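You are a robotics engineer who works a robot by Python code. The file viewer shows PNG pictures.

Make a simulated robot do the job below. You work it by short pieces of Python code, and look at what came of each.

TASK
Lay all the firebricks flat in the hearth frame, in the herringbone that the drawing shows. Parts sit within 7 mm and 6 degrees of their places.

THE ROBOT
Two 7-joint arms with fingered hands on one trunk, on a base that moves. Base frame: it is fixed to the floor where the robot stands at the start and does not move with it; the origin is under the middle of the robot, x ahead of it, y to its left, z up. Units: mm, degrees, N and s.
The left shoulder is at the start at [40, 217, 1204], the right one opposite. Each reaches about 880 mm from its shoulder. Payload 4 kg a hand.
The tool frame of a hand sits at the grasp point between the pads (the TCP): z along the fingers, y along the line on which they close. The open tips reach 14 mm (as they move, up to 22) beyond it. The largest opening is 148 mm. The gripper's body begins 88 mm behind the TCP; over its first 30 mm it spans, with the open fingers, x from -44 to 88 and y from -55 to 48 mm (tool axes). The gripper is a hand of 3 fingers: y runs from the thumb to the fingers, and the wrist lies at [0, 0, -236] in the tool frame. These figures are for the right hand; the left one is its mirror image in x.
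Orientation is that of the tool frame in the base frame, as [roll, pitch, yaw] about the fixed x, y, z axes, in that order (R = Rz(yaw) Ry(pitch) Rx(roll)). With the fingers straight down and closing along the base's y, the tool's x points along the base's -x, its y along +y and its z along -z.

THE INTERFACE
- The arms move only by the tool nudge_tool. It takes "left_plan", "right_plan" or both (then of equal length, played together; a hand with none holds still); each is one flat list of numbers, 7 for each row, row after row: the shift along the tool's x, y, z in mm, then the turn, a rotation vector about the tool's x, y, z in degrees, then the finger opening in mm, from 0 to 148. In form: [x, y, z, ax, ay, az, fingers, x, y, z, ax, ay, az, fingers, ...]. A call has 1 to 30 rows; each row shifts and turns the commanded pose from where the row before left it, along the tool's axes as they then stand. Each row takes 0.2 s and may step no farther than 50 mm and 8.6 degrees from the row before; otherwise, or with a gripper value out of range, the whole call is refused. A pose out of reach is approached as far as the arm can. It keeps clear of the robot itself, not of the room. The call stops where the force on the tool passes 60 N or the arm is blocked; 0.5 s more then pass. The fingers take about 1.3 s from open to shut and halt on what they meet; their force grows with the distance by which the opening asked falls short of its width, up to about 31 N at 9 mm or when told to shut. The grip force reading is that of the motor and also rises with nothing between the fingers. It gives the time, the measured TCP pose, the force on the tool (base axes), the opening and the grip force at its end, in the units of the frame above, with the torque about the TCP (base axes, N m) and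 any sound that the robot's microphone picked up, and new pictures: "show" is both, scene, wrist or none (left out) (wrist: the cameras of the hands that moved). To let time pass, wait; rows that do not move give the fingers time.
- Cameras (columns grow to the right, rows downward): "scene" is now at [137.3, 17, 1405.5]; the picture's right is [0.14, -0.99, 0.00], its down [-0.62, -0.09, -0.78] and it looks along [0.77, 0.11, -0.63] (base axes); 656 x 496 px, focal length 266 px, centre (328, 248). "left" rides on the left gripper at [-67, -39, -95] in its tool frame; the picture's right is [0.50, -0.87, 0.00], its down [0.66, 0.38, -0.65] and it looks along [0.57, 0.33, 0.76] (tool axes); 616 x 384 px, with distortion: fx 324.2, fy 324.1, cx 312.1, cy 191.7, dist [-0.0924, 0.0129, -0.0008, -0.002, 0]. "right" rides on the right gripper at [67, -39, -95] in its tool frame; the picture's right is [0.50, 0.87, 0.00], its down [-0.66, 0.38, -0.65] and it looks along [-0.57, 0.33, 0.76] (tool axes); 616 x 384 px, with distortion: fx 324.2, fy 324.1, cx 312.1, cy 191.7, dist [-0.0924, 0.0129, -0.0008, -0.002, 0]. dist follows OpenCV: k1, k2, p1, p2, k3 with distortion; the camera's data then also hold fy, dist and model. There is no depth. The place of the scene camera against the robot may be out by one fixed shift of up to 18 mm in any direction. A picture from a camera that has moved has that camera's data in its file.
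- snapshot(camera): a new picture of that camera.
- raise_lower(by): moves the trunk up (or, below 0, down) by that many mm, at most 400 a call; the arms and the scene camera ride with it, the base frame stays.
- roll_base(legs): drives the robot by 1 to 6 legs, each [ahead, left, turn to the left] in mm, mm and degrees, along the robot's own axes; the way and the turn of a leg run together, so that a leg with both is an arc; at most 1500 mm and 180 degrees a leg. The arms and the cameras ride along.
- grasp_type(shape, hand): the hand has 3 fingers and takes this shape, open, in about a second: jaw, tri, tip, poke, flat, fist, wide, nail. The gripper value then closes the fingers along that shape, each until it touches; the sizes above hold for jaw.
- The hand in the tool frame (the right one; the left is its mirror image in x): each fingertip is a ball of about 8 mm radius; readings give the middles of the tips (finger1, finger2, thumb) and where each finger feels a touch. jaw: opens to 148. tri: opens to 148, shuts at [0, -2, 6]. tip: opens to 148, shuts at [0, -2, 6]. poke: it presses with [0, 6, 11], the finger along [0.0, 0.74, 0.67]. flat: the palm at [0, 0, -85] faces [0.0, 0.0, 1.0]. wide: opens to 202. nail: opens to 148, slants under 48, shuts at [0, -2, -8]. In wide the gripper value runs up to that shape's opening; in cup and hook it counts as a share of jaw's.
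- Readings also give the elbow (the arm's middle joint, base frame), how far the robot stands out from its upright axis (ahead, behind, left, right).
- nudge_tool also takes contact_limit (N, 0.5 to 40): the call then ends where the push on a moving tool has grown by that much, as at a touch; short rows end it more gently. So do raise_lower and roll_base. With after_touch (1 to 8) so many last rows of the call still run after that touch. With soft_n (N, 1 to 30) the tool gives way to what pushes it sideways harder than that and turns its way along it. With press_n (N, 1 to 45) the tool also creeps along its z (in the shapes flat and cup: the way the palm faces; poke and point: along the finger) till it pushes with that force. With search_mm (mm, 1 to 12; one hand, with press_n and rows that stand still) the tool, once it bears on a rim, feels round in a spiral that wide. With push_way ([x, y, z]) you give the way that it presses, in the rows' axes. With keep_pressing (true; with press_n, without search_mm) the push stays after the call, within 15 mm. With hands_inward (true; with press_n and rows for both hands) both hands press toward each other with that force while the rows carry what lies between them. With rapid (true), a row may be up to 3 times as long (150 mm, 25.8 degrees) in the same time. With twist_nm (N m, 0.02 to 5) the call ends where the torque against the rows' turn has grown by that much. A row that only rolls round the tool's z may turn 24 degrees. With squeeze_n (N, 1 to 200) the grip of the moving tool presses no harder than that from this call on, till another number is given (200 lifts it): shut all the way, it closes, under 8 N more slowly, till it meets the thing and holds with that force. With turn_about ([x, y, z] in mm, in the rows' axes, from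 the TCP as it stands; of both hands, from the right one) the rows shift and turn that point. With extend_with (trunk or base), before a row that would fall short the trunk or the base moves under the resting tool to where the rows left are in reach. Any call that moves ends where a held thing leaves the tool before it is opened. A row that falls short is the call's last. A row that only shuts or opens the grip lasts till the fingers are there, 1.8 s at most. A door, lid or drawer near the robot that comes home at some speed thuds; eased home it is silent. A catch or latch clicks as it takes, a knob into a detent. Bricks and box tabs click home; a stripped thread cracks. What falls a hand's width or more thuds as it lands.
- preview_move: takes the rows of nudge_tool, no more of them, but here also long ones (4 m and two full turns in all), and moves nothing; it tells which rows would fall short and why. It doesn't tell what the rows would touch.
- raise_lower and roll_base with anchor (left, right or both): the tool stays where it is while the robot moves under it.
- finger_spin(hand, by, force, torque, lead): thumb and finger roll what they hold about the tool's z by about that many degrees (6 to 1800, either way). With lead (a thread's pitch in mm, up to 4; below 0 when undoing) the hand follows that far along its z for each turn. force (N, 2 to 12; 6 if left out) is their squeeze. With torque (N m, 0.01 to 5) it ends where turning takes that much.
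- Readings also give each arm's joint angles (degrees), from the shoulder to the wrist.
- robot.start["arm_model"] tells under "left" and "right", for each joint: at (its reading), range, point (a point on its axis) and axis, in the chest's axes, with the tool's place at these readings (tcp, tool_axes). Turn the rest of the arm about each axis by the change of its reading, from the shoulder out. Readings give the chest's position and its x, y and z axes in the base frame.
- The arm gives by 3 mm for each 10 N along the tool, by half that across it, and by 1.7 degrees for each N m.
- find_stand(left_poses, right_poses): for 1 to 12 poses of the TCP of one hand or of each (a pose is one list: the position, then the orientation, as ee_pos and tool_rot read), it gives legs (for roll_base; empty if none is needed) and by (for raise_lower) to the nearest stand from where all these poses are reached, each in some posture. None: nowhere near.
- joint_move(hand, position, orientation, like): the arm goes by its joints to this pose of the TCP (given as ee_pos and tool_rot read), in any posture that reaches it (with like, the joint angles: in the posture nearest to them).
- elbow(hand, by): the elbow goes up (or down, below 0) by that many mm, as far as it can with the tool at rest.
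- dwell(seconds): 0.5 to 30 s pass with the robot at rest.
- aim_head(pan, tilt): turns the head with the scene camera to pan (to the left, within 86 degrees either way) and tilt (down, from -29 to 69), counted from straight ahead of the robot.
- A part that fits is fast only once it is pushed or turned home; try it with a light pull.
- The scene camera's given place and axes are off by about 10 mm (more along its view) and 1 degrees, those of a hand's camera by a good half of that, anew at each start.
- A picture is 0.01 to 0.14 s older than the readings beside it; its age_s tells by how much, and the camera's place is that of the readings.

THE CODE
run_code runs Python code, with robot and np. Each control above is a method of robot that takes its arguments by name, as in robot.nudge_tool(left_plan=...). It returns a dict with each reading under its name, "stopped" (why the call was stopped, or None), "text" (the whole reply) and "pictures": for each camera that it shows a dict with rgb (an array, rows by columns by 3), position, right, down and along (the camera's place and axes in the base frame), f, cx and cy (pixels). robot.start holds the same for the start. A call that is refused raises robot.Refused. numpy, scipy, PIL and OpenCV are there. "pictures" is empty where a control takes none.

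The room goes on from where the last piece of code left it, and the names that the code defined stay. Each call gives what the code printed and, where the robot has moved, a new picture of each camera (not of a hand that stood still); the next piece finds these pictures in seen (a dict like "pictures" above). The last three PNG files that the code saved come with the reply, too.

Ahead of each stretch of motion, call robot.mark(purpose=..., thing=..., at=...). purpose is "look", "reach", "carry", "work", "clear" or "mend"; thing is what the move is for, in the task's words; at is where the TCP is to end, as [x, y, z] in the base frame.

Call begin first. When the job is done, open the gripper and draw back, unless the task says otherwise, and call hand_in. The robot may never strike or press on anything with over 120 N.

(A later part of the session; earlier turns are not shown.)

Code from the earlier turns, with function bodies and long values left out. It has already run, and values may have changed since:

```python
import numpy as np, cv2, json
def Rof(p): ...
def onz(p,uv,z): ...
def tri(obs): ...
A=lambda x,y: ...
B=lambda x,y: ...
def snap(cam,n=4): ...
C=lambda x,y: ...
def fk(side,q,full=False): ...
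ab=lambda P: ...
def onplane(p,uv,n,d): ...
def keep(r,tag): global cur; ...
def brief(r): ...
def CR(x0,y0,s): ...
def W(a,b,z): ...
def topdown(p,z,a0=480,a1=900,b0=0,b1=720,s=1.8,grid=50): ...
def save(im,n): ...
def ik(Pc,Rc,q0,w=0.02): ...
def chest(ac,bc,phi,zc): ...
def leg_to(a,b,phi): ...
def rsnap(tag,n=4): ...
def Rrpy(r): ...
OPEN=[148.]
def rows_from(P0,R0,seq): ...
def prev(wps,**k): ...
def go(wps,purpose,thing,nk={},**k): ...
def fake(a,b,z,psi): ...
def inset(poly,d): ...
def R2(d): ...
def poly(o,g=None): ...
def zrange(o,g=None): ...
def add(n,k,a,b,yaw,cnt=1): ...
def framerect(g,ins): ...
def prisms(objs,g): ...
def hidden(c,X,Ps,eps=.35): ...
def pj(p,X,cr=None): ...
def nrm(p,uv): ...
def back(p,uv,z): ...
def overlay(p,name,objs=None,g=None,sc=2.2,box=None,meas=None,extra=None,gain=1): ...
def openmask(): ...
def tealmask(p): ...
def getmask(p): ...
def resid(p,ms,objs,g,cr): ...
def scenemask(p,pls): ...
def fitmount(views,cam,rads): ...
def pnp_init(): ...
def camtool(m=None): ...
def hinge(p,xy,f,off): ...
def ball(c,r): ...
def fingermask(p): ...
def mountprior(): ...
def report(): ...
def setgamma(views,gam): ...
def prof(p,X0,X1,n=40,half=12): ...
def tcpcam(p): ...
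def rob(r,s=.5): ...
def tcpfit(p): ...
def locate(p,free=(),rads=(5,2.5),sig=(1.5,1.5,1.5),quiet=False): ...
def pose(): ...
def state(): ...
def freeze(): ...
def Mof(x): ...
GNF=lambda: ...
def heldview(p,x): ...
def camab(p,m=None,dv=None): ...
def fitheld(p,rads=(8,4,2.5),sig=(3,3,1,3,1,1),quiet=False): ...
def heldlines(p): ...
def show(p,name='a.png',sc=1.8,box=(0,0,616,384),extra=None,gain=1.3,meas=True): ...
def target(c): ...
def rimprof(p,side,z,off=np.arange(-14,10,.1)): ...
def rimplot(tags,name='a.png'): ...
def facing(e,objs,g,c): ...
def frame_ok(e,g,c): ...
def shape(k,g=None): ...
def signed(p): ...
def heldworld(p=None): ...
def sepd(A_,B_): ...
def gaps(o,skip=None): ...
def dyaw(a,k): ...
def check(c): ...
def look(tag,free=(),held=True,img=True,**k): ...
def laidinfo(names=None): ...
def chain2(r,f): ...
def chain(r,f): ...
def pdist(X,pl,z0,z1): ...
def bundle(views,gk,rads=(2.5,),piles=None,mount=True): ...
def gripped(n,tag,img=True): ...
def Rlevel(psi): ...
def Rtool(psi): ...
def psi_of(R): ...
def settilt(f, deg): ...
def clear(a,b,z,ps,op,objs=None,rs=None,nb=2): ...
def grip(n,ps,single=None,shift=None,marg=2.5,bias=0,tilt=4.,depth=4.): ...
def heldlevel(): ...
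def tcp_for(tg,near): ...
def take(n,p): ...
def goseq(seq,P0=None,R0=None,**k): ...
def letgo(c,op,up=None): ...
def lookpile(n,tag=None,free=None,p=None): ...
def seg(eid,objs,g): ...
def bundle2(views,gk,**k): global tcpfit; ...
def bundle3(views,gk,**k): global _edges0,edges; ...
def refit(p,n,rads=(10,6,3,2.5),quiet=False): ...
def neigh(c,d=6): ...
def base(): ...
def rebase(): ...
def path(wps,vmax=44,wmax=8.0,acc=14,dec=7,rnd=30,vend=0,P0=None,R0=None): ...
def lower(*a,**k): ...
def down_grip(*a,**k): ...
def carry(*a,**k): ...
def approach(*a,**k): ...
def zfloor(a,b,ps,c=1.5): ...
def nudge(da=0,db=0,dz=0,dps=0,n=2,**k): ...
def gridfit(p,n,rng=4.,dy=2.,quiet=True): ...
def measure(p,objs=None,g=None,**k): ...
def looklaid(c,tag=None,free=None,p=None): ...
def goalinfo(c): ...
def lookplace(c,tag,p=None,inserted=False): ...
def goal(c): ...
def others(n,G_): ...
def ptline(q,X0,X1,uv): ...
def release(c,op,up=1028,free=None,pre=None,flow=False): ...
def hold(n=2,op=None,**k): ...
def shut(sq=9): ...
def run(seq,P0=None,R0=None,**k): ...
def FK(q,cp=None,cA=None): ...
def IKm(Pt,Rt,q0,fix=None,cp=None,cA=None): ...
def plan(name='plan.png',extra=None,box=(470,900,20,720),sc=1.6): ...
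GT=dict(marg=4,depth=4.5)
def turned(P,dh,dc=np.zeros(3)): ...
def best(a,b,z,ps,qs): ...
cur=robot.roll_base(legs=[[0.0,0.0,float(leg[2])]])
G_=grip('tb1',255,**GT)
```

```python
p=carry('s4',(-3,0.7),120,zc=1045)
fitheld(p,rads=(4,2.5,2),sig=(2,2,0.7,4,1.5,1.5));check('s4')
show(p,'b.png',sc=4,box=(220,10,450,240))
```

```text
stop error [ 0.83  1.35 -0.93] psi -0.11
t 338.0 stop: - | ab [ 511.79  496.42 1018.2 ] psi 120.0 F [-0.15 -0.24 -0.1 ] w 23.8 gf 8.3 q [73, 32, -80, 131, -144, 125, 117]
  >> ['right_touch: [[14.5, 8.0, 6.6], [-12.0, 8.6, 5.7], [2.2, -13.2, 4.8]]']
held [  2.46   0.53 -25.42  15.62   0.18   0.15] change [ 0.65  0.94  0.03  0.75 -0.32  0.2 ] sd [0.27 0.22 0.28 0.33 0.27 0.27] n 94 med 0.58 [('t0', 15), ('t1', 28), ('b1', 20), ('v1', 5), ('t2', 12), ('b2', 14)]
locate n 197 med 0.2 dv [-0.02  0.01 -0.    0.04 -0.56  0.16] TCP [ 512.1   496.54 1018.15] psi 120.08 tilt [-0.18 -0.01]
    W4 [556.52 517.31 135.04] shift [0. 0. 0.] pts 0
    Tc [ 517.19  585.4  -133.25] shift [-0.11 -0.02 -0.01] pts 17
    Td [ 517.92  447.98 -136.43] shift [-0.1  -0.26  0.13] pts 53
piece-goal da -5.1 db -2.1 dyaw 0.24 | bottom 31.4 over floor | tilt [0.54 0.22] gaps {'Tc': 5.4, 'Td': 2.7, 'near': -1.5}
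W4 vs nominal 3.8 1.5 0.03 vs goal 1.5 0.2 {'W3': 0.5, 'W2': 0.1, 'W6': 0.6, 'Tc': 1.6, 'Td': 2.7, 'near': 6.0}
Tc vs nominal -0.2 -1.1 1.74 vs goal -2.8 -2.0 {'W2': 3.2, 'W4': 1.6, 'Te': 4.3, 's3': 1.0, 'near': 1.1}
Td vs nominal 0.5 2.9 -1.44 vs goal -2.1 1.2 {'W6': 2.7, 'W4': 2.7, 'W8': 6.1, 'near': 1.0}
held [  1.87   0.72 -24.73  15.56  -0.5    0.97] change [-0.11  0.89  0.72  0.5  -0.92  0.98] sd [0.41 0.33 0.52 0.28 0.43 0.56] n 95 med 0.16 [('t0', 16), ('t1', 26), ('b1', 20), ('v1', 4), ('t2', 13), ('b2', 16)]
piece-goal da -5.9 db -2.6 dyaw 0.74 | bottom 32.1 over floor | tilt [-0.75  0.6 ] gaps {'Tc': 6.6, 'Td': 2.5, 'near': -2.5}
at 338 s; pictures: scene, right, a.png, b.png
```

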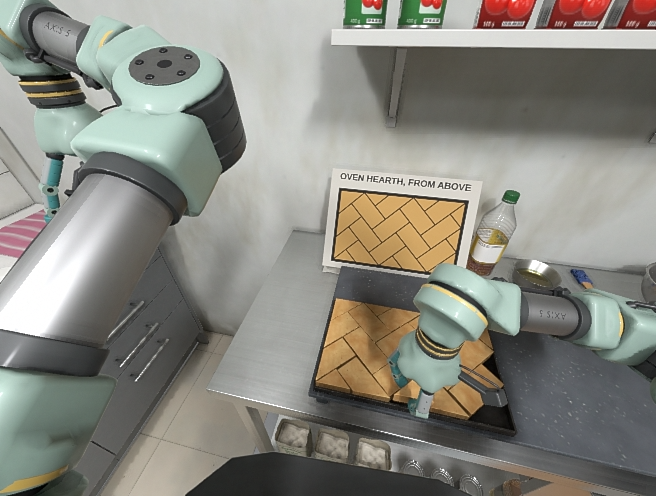

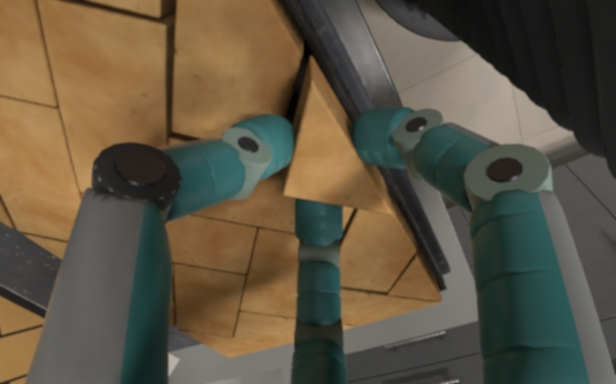

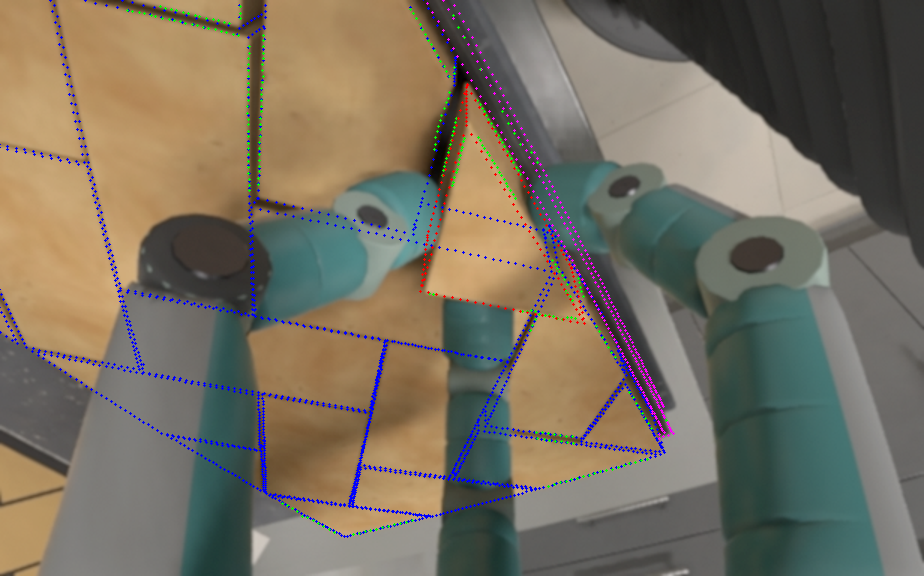

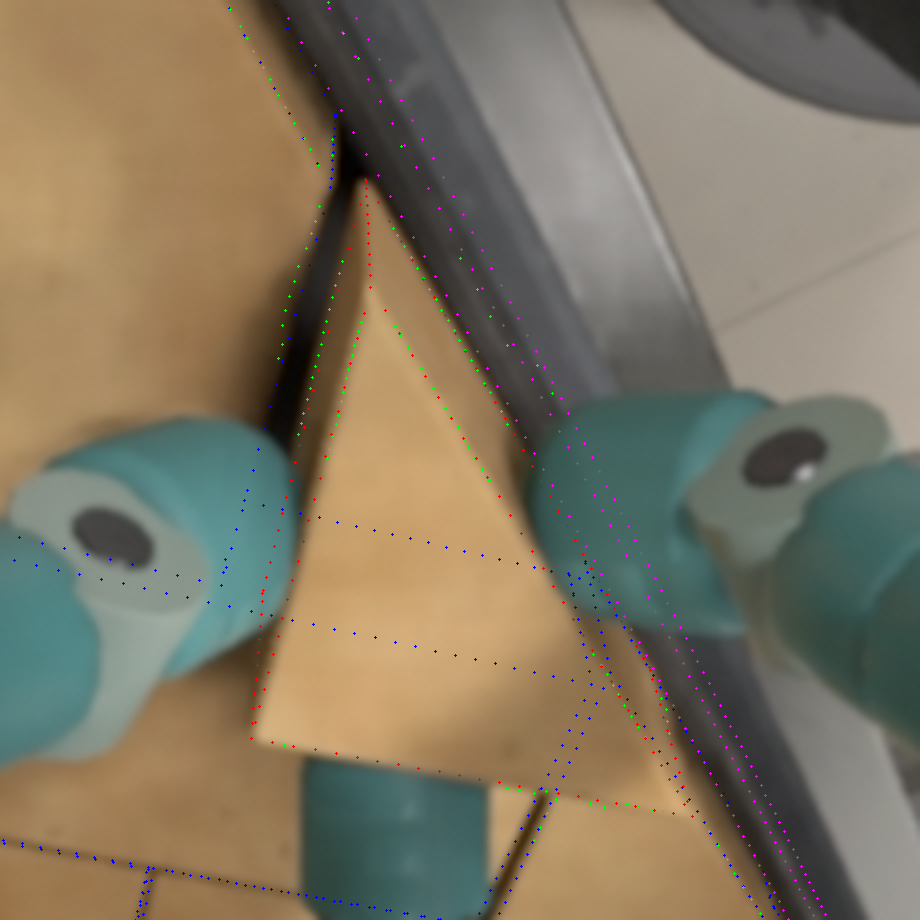

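```python
lower('s4',np.array([-3,0.]))
```

```text
stop error [-1.71 -2.87  0.89] psi 0.06
end [517.87 499.13] 1001.499999999997 in 1008.5280706769701 drop 15.5
t 339.7 stop: - | ab [ 516.49  498.37 1002.6 ] psi 119.4 F [ 0.24 -0.15 -0.2 ] w 23.8 gf 8.0 q [71, 32, -81, 129, -146, 123, 118]
  >> ['right_touch: [[14.7, 8.1, 5.4], [-12.1, 9.3, 6.3], [2.3, -13.4, 5.5]]']
held [  1.95   0.65 -24.62  15.51  -0.55   0.91] change [ 0.09 -0.07  0.11 -0.05 -0.05 -0.07] sd [0.28 0.24 0.28 0.35 0.29 0.29] n 54 med 0.19 [('t0', 15), ('t1', 26), ('t2', 13)]
locate n 225 med 0.23 dv [-0.02  0.    0.01  0.15 -0.05 -0.1 ] TCP [ 516.92  498.46 1002.28] psi 119.37 tilt [-0.05  0.  ]
    W4 [556.68 517.16 135.04] shift [ 0.15 -0.15  0.  ] pts 9
    Tc [ 517.21  585.58 -133.23] shift [0.02 0.18 0.03] pts 30
    Td [ 518.22  448.19 -136.35] shift [0.31 0.21 0.08] pts 44
piece-goal da -1.0 db -0.6 dyaw 0.01 | bottom 16.3 over floor | tilt [-0.87  0.58] gaps {'W4': 3.8, 'Tc': 1.5, 'Td': 0.9, 'near': 2.7}
W4 vs nominal 3.9 1.4 0.03 vs goal 1.6 0.0 {'W3': 0.5, 'W2': 0.1, 'W6': 0.4, 'Tc': 1.9, 'Td': 2.4, 'near': 6.1}
Tc vs nominal -0.2 -0.9 1.76 vs goal -2.8 -1.8 {'W2': 3.3, 'W4': 1.9, 'Te': 4.2, 's3': 0.9, 'near': 1.1}
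Td vs nominal 0.8 3.1 -1.36 vs goal -1.8 1.4 {'W6': 2.7, 'W4': 2.4, 'W8': 6.1, 'near': 1.4}
at 340 s; pictures: scene, right, a.png
```

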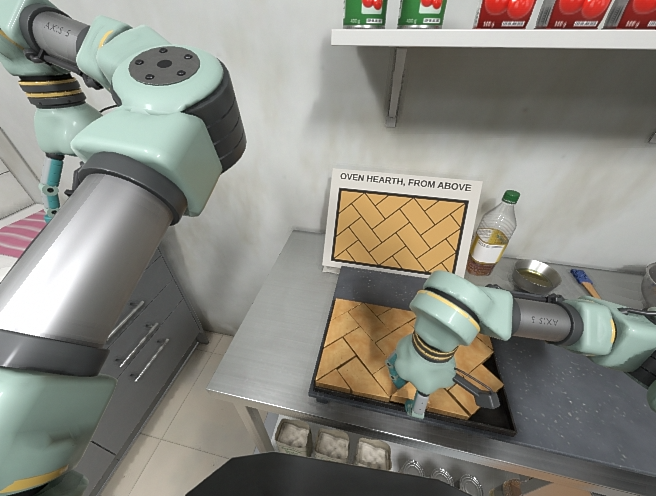

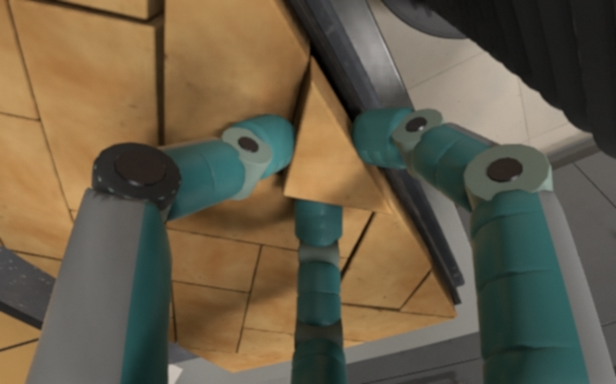

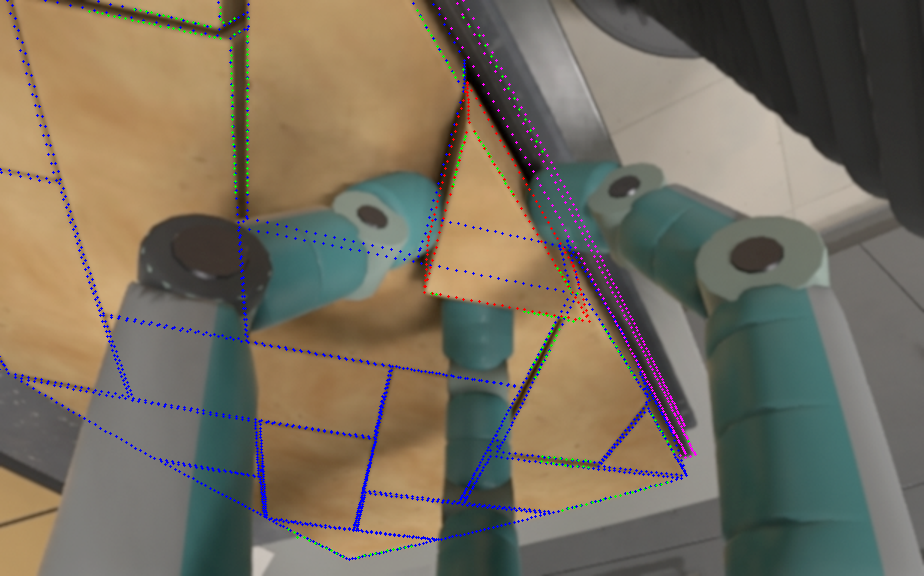

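```python
release('s4',38,pre=(0.6,0.6,-1.0),free=['Td','W4'])
```

```text
t 341.3 stop: - | ab [ 516.96  499.49 1001.6 ] psi 119.4 F [ 0.18 -0.37 -0.3 ] w 37.5 gf 0.0 q [71, 32, -81, 129, -146, 123, 118]
t 342.6 stop: - | ab [ 516.77  500.37 1028.8 ] psi 119.4 F [-0.51 -0.93 -1.  ] w 37.9 gf 0.0 q [74, 31, -79, 130, -143, 125, 117]
grid s4 [ 0.68 -0.04 -0.04  0.  ] 60
grid Td [ 0.75 -0.02 -0.35  0.5 ] 52
grid W4 [ 0.69 -0.68 -0.02  0.5 ] 62
locate n 243 med 0.15 dv [-0.02 -0.02  0.01  0.64 -0.33  0.21] TCP [ 517.72  499.78 1028.6 ] psi 119.39 tilt [0.01 0.02]
    Td [ 518.16  447.96 -135.96] shift [-0.1   0.07 -0.15] pts 32
    W4 [556.52 517.1  135.36] shift [ 0.47 -0.04 -0.16] pts 33
    s4 [514.88 500.22 134.96] shift [-0.43  0.01  0.09] pts 54
W4 vs nominal 3.8 1.3 0.34 vs goal 1.5 -0.0 {'W3': 0.4, 'W2': 0.3, 'W6': 0.4, 'Tc': 2.0, 'Td': 2.6, 's4': 3.4, 'near': 5.9}
Td vs nominal 0.8 2.9 -0.97 vs goal -1.9 1.2 {'W6': 2.9, 'W4': 2.6, 'W8': 5.9, 's4': 1.7, 'near': 1.7}
s4 vs nominal 0.5 2.1 -0.06 vs goal -2.3 0.7 {'W4': 3.4, 'Tc': 1.5, 'Td': 1.7, 'near': 2.3}
at 343 s; pictures: scene, right, a.png
```

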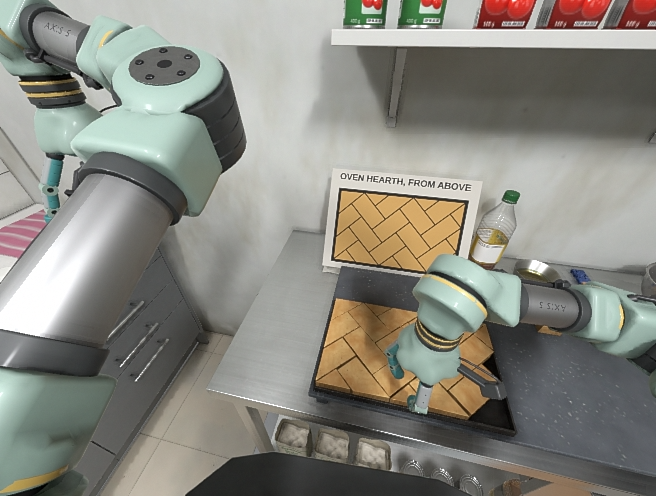

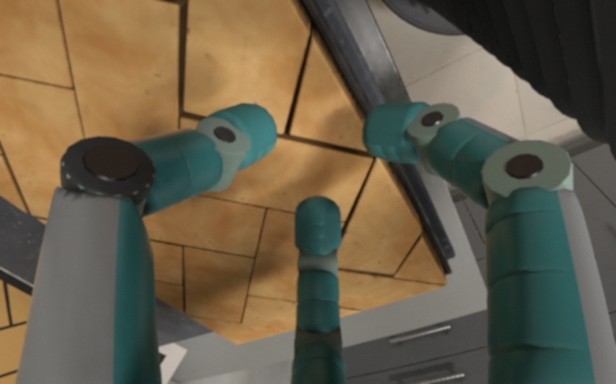

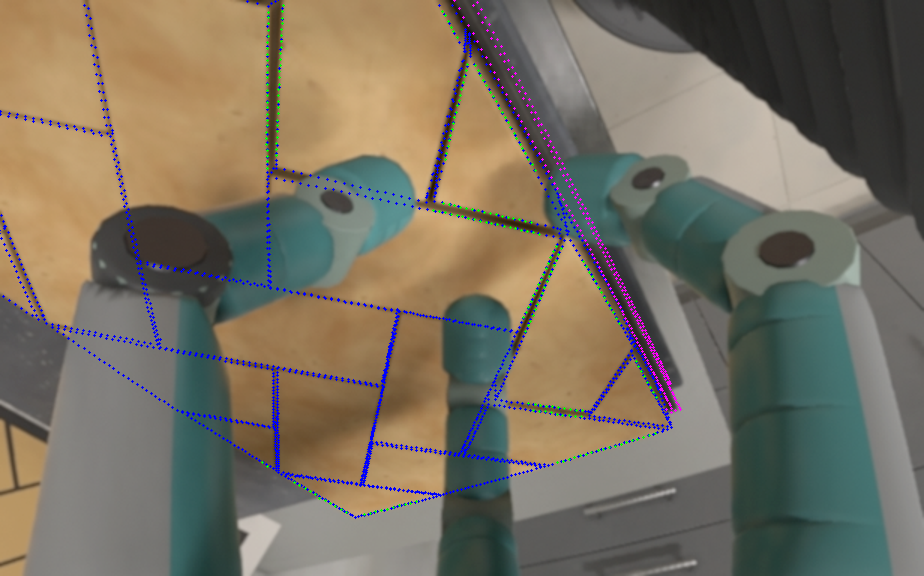

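```python
G_=grip('tb0',135,**GT);print(np.round(G_,1),others('tb0',G_))
approach('tb0',G_,zc=1035,free=[])
```

```text
[749.6 181.  983.6 135.1  36.1] [(66.4, 'ta1'), (96.0, 'rim0'), (36.8, 'ta1')]
stop error [0.21 0.72 0.6 ] psi 0.02
t 347.0 stop: - | ab [ 751.42  181.34 1007.8 ] psi 135.2 F [-0.47 -1.13 -0.6 ] w 38.7 gf 0.1 q [81, 52, -85, 67, -127, 104, 32]
refit tb0 [750.08 180.65 -89.77] shift [ 0.14 -0.07  0.14] n 99 med 0.19 [('t0', 17), ('b0', 18), ('t1', 21), ('b1', 23), ('t2', 20)]
locate n 117 med 0.28 dv [ 0.01  0.02  0.01 -0.84  1.05  0.03] TCP [ 750.95  182.67 1007.55] psi 135.24 tilt [-0.12  0.37]
at 347 s; pictures: scene, right, a.png
```

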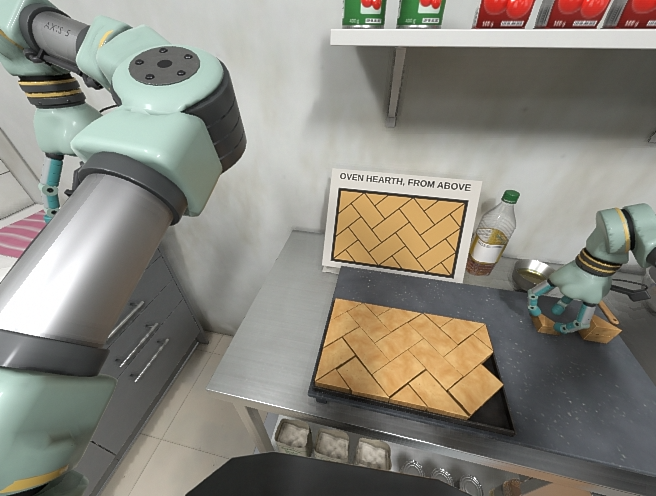

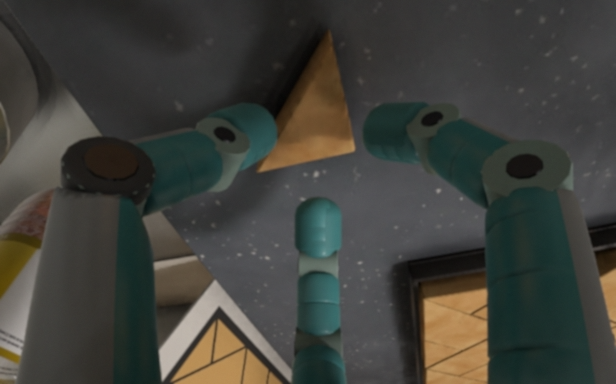

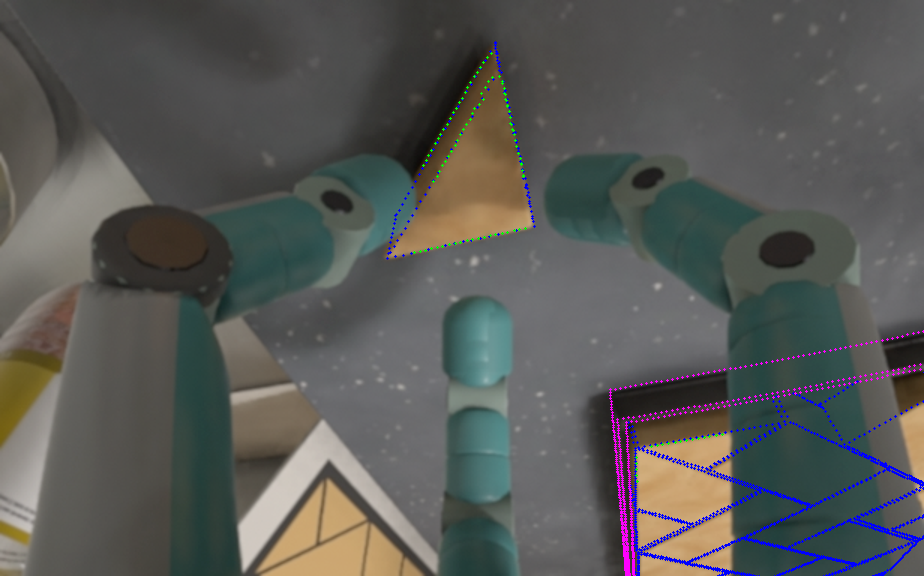

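```python
G_=grip('tb0',135,marg=4,depth=4.0);G_=G_[:4]+(OPEN[0],);print(np.round(G_,1))
down_grip('tb0',G_,sq=8)
if not cur['stopped']: gripped('tb0','tb0g')
```

```text
[749.9 180.9 984.1 135.2  36.1]
stop error [1.31 1.66 2.45] psi 0.14
t 348.5 stop: - | ab [749.18 180.34 982.1 ] psi 135.2 F [0.25 0.26 1.1 ] w 38.7 gf 0.1 q [78, 51, -84, 66, -127, 100, 33]
t 350.0 stop: - | ab [749.46 179.99 982.  ] psi 135.2 F [0.33 0.38 0.  ] w 26.3 gf 7.7 q [78, 51, -84, 66, -127, 100, 33]
  >> ['right_mean force: [0.09, -0.18, 0.1]', 'right_touch: [[13.1, 6.3, 4.5], [-14.4, 6.6, 4.5], [-0.1, -14.4, 5.3]]']
tips [[17.5, 10.2, 4.6], [-18.4, 10.1, 5.0], [0.0, -20.0, 6.4]]
held [  0.4   -1.66 -25.91 135.03   0.17  -0.25] change [ 0.82 -1.66  0.39  0.03  0.17 -0.25] sd [0.44 0.61 0.71 0.58 0.61 0.55] n 65 med 0.13 [('t0', 11), ('b0', 11), ('t1', 18), ('b1', 11), ('t2', 14)]
locate n 15 med 0.1 dv [ 0.02  0.   -0.01  0.08  0.09  0.2 ] TCP [750.04 180.39 981.95] psi 135.23 tilt [-0.13 -0.11]
at 350 s; pictures: scene, right, a.png
```

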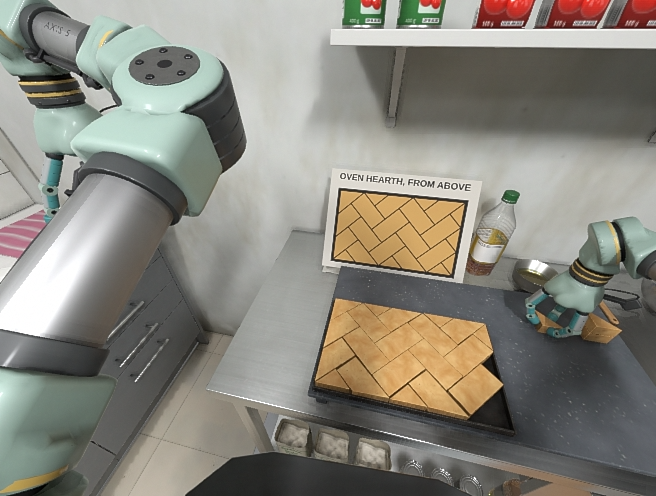

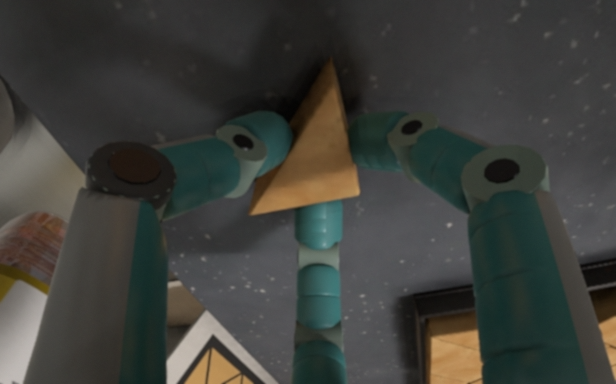

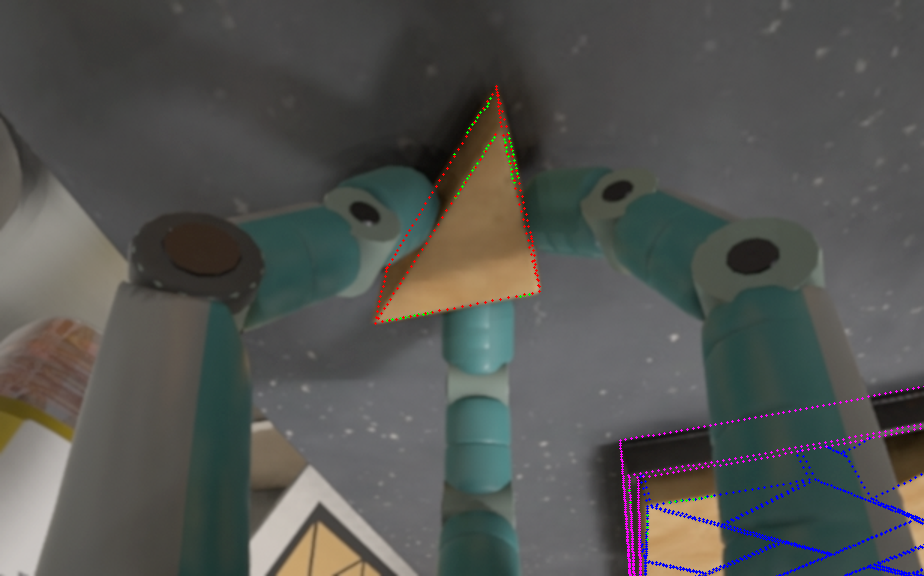

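```python
p=carry('s7',(0,-3.5),90,zc=1035)
fitheld(p,rads=(4,2.5,2),sig=(2,2,0.7,4,1.5,1.5));check('s7')
show(p,'b.png',sc=4,box=(200,10,430,240))
```

```text
stop error [ 0.12 -0.49 -1.45] psi 0.00
t 353.0 stop: - | ab [ 604.03  332.51 1017.2 ] psi 90.0 F [ 0.89  0.6  -0.2 ] w 26.8 gf 8.0 q [71, 56, -75, 117, -139, 116, 115]
  >> ['right_touch: [[12.8, 6.1, 4.3], [-13.9, 5.6, 4.7], [-0.1, -14.3, 6.6]]']
held [ -0.05  -1.09 -25.92 135.41   0.15  -0.53] change [-0.45  0.56 -0.01  0.38 -0.02 -0.28] sd [0.21 0.4  0.28 0.51 0.29 0.26] n 77 med 0.37 [('t0', 11), ('b0', 13), ('t1', 17), ('b1', 22), ('t2', 14)]
locate n 225 med 0.11 dv [-0.01 -0.    0.03 -0.22 -0.3   0.3 ] TCP [ 604.02  332.14 1016.72] psi 89.99 tilt [ 0.4  -0.25]
    s6 [ 676.58  337.35 -134.2 ] shift [-0.    0.17  0.02] pts 6
    W7 [624.07 375.97 -45.76] shift [0. 0. 0.] pts 0
    W8 [556.28 374.13 133.98] shift [ 0.07 -0.83  0.03] pts 105
piece-goal da -2.9 db -4.1 dyaw 0.23 | bottom 29.5 over floor | tilt [-0.23 -0.07] gaps {'s6': 6.8, 'W7': 5.5, 'W8': 1.5, 'right': -2.3}
s6 vs nominal 0.1 1.4 0.79 vs goal -0.8 -1.1 {'Tb': 1.1, 'W7': 1.3, 'far': 2.9, 'right': 2.3}
W7 vs nominal 0.6 1.6 -0.77 vs goal -0.9 -0.6 {'W5': 0.9, 'Tb': 2.2, 's6': 1.3, 'W6': 0.8, 'W8': 1.8, 'right': 3.2}
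W8 vs nominal 3.5 -0.2 -1.03 vs goal 1.2 -2.4 {'W7': 1.8, 'W6': 2.1, 'Td': 6.5, 'near': 6.0, 'right': 1.3}
held [ -0.05  -1.06 -25.41 135.07  -0.1   -1.35] change [-0.33  0.46  0.51 -0.06 -0.27 -1.03] sd [0.26 0.55 0.57 0.58 0.84 0.33] n 79 med 0.14 [('t0', 12), ('b0', 12), ('t1', 18), ('b1', 22), ('t2', 15)]
piece-goal da -3.4 db -4.4 dyaw 0.18 | bottom 30.0 over floor | tilt [-0.5 -1.1] gaps {'W7': 6.1, 'W8': 1.4, 'right': -2.6}
at 353 s; pictures: scene, right, a.png, b.png
```

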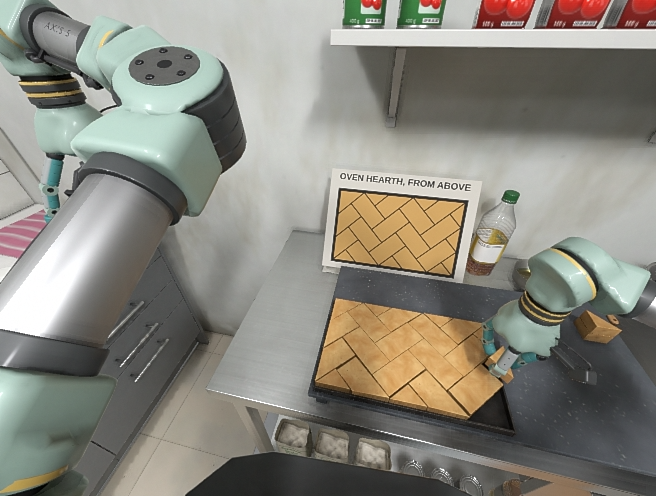

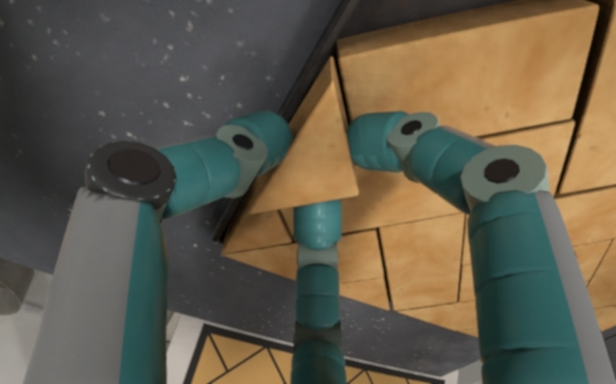

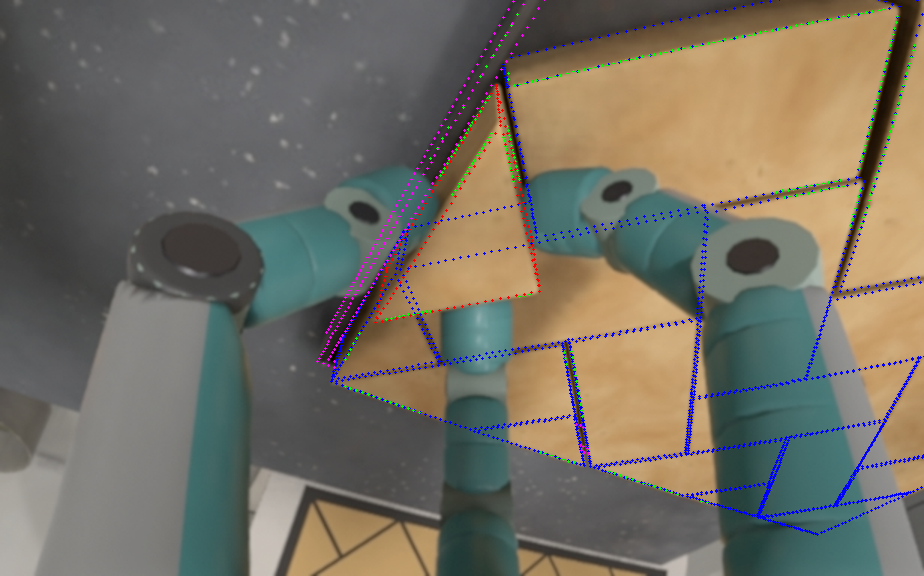

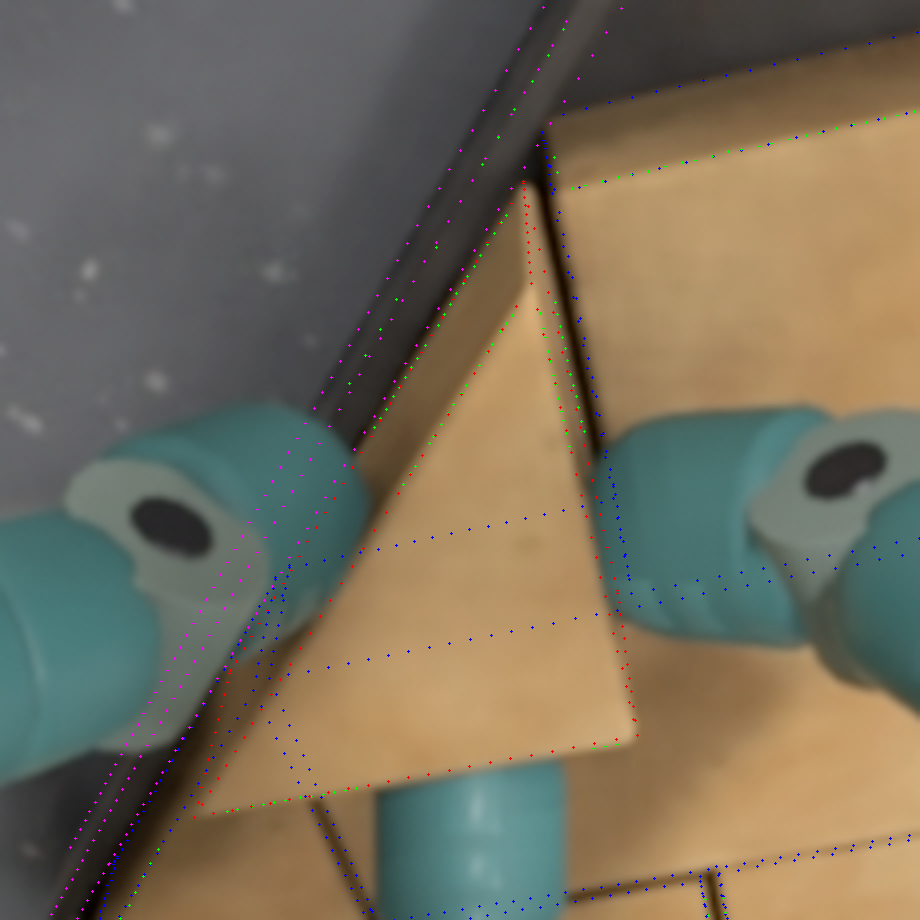

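```python
goalinfo('s7')
lower('s7',np.array([0.3,-3.3]),push=(-0.9,1.2))
```

```text
s7 goal vs nominal 2.8 0.4 -0.13 {'s6': 2.0, 'W7': 0.7, 'W8': 0.6, 'right': 1.7}
stop error [-2.5  -0.79 -1.  ] psi 0.12
end [606.65 337.65] 1000.6999999999969 in 1009.2094560181131 drop 14.0
t 355.1 stop: - | ab [606.04 337.86 999.7 ] psi 89.7 F [0.29 0.06 0.2 ] w 26.1 gf 7.7 q [69, 54, -75, 115, -139, 114, 116]
  >> ['right_touch: [[12.9, 5.9, 5.9], [-13.6, 6.2, 5.5], [0.3, -15.1, 5.6]]']
held [ -0.12  -1.06 -25.35 135.23  -0.15  -1.37] change [-0.07 -0.01  0.06  0.16 -0.04 -0.02] sd [0.29 0.44 0.28 0.53 0.29 0.29] n 44 med 0.13 [('t0', 12), ('t1', 17), ('t2', 15)]
locate n 212 med 0.1 dv [ 0.02 -0.05  0.01  0.15 -0.14  0.72] TCP [ 606.75  337.76 1000.71] psi 89.71 tilt [-0.15  0.13]
    s6 [ 676.83  337.17 -134.19] shift [ 0.25 -0.18  0.01] pts 15
    W7 [624.   376.03 -45.75] shift [-0.07  0.07  0.01] pts 7
    W8 [555.69 374.54 134.02] shift [-0.59  0.41  0.03] pts 87
piece-goal da -0.4 db 0.8 dyaw -0.10 | bottom 14.0 over floor | tilt [ 0.03 -1.48] gaps {'s6': 3.1, 'W7': 0.4, 'W8': -0.2, 'right': 3.0}
s6 vs nominal 0.3 1.2 0.80 vs goal -0.5 -1.3 {'Tb': 1.0, 'W7': 1.7, 'far': 2.7, 'right': 2.1}
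W7 vs nominal 0.5 1.7 -0.76 vs goal -0.9 -0.5 {'W5': 0.9, 'Tb': 2.2, 's6': 1.7, 'W6': 0.7, 'W8': 2.0, 'right': 3.2}
W8 vs nominal 2.9 0.2 -0.99 vs goal 0.6 -2.0 {'W7': 2.0, 'W6': 2.2, 'Td': 5.9, 'near': 5.4, 'right': 1.7}
at 355 s; pictures: scene, right, a.png
```

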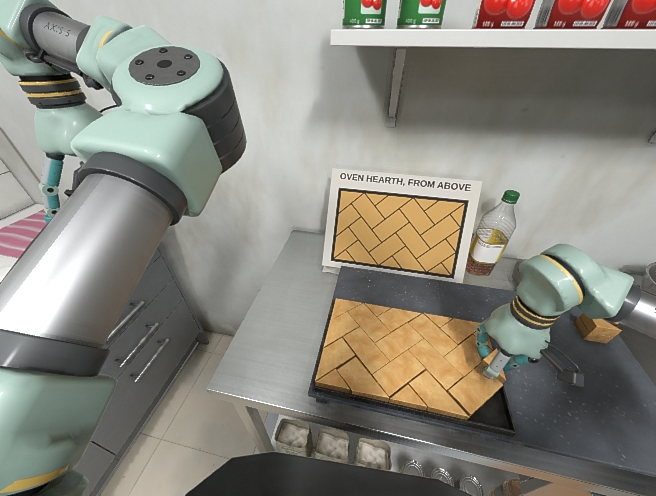

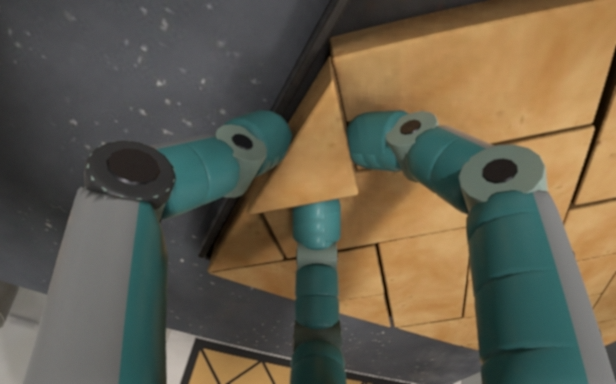

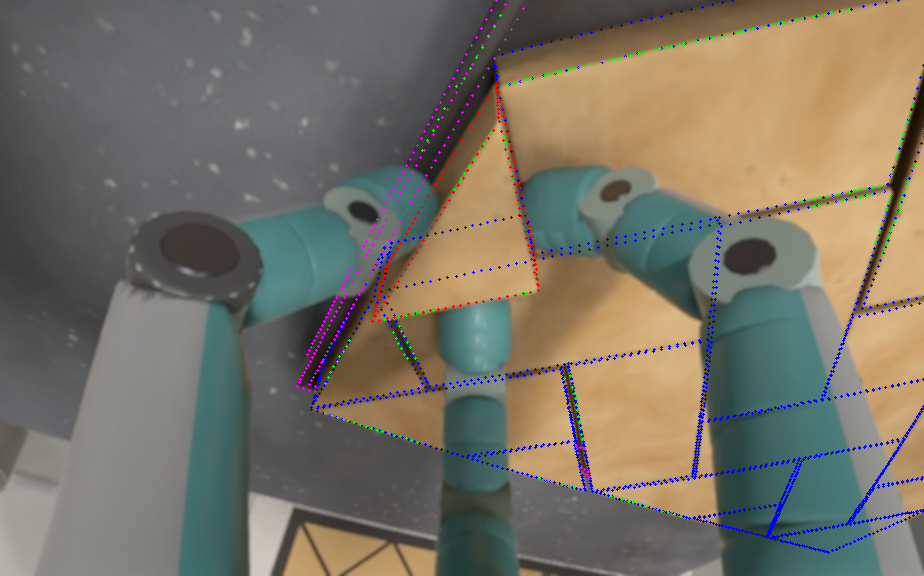

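```python
release('s7',38,pre=(0.2,-0.5,0.0),free=['W8','W7'])
```

```text
t 357.0 stop: - | ab [606.2  337.59 999.9 ] psi 89.7 F [-0.13 -0.34  2.  ] w 37.2 gf 0.0 q [69, 54, -75, 115, -139, 114, 116]
  >> ['right_touch: [[20.5, 12.3, 15.3], [-24.0, 12.1, 15.5], -]']
t 358.3 stop: - | ab [ 607.74  338.03 1027.6 ] psi 89.7 F [ 0.62 -0.48 -0.3 ] w 36.3 gf 0.0 q [73, 55, -74, 116, -138, 117, 115]
grid s7 [ 0.67 -0.7  -1.36 -0.5 ] 58
grid W8 [ 0.72 -0.35  0.31 -0.5 ] 80
grid W7 [ 0.58 -0.02 -0.68  1.  ] 68
locate n 276 med 0.11 dv [-0.01 -0.01  0.    0.02 -0.31 -0.16] TCP [ 607.59  336.77 1027.36] psi 89.73 tilt [-0.16  0.14]
    W8 [555.69 374.61 133.98] shift [ 0.25 -0.29  0.38] pts 69
    W7 [623.84 375.62 -44.82] shift [-0.13  0.26 -0.08] pts 23
    s7 [ 607.43  335.71 -135.67] shift [ 0.19  0.06 -0.03] pts 45
W7 vs nominal 0.4 1.3 0.17 vs goal -1.1 -0.9 {'W5': 1.6, 'Tb': 1.9, 's6': 1.9, 'W6': 1.1, 'W8': 0.7, 's7': 2.0, 'right': 3.1}
W8 vs nominal 2.9 0.3 -1.03 vs goal 0.6 -1.9 {'W7': 0.7, 'W6': 2.2, 'Td': 5.8, 's7': 1.2, 'near': 5.4, 'right': 1.8}
s7 vs nominal 1.6 -0.3 -0.68 vs goal -0.1 -2.7 {'s6': 3.7, 'W7': 2.0, 'W8': 1.2, 'right': 0.7}
at 358 s; pictures: scene, right, a.png
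```

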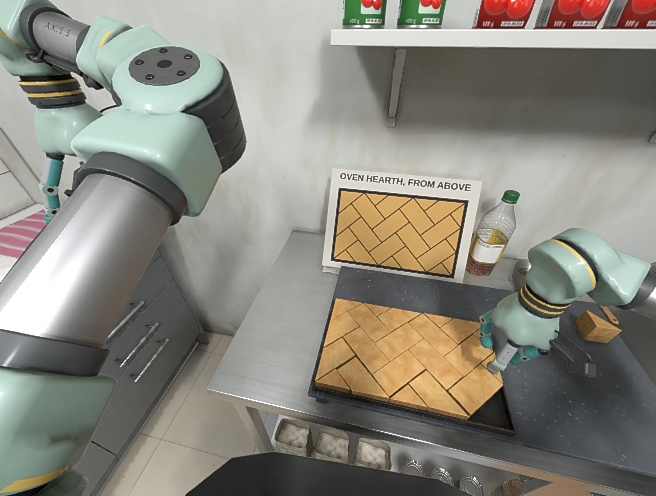

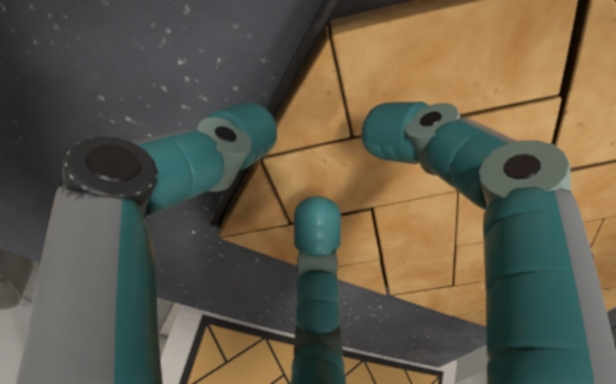

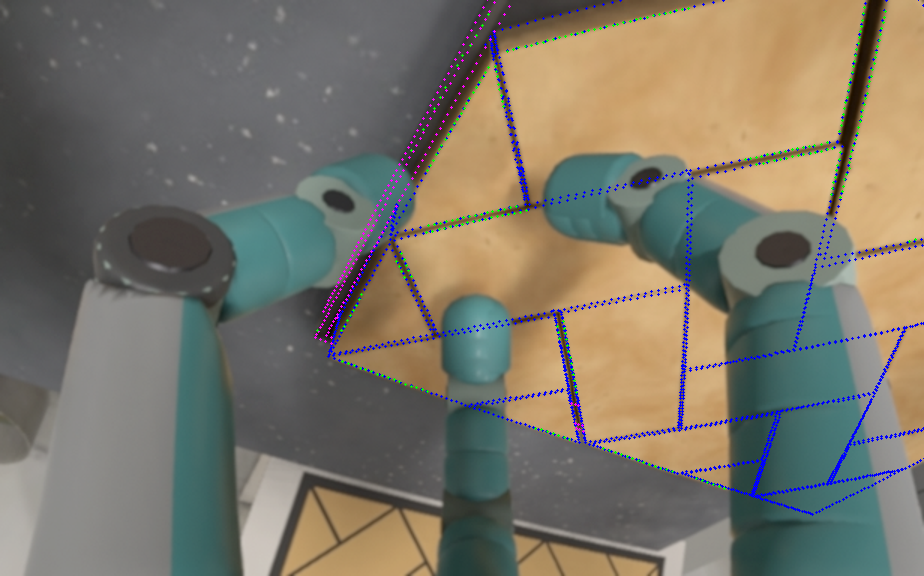

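```python
G_=grip('ta1',135,marg=4,depth=4.0);print(np.round(G_,1))
approach('ta1',G_,zc=1050,free=[])
```

```text
[ 749.9   85.2 1009.1  134.    36.1]
stop error [ 0.65 -0.48 -0.64] psi 0.02
t 362.1 stop: - | ab [ 748.64   84.73 1029.6 ] psi 134.1 F [-0.39  0.84 -0.6 ] w 36.3 gf 0.1 q [84, 54, -86, 53, -126, 105, 16]
refit ta1 [749.53  84.75 -89.57] shift [-0.7  -0.16  1.4 ] n 42 med 0.15 [('t0', 3), ('t1', 16), ('t2', 23)]
locate n 102 med 0.22 dv [ 0.04  0.04  0.01 -0.54 -0.05  0.34] TCP [ 748.74   85.04 1029.97] psi 134.12 tilt [ 0.21 -0.06]
at 362 s; pictures: scene, right, a.png
```

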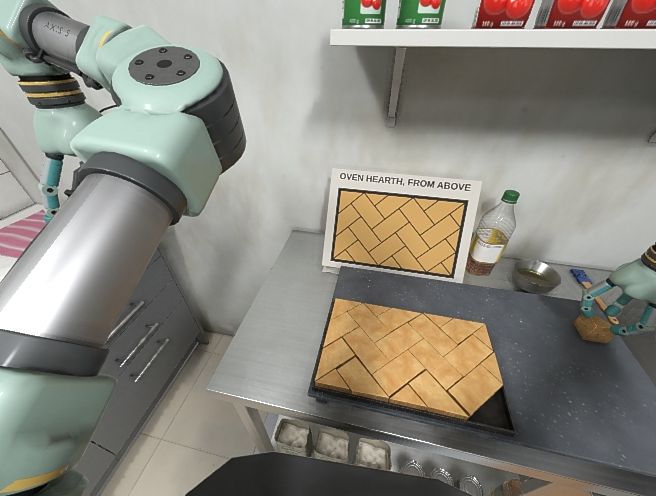

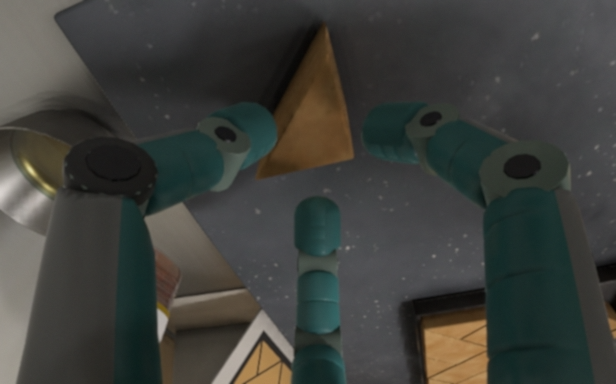

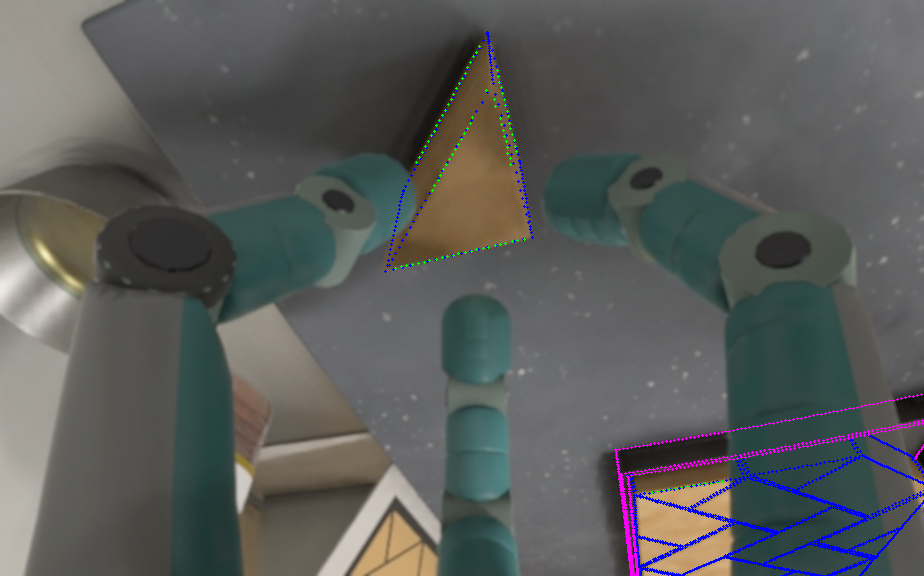

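```python
G_=grip('ta1',135,marg=4,depth=4.0);print(np.round(G_,1))
down_grip('ta1',G_,sq=8)
if not cur['stopped']: gripped('ta1','ta1g')
```

```text
[ 749.3   85.1 1009.1  135.3   36.1]
stop error [-1.19 -0.17 -0.13] psi 0.09
t 363.6 stop: - | ab [ 749.67   85.16 1010.1 ] psi 135.3 F [ 0.11 -0.49 -0.4 ] w 36.3 gf 0.0 q [82, 54, -85, 51, -124, 102, 15]
t 364.9 stop: - | ab [ 749.49   85.02 1009.6 ] psi 135.2 F [-0.03  0.61 -0.4 ] w 24.6 gf 7.6 q [82, 54, -85, 51, -124, 102, 15]
  >> ['right_mean force: [0.17, 0.04, 0.28]', 'right_touch: [[12.9, 6.0, 5.9], [-12.8, 6.0, 5.8], [0.4, -14.9, 6.3]]']
tips [[16.7, 10.6, 5.6], [-16.7, 9.7, 5.5], [0.2, -20.7, 6.8]]
held [ -0.21  -0.27 -26.14 134.88   0.34  -0.08] change [ 0.22 -0.27  0.16 -0.12  0.34 -0.08] sd [0.42 0.61 0.71 0.7  0.62 0.48] n 80 med 0.18 [('t0', 11), ('b0', 12), ('t1', 19), ('b1', 23), ('t2', 15)]
locate n 30 med 0.24 dv [-0.02 -0.    0.   -0.08 -0.01 -0.23] TCP [ 750.11   84.42 1009.05] psi 135.25 tilt [0.06 0.06]
at 365 s; pictures: scene, right, a.png
```

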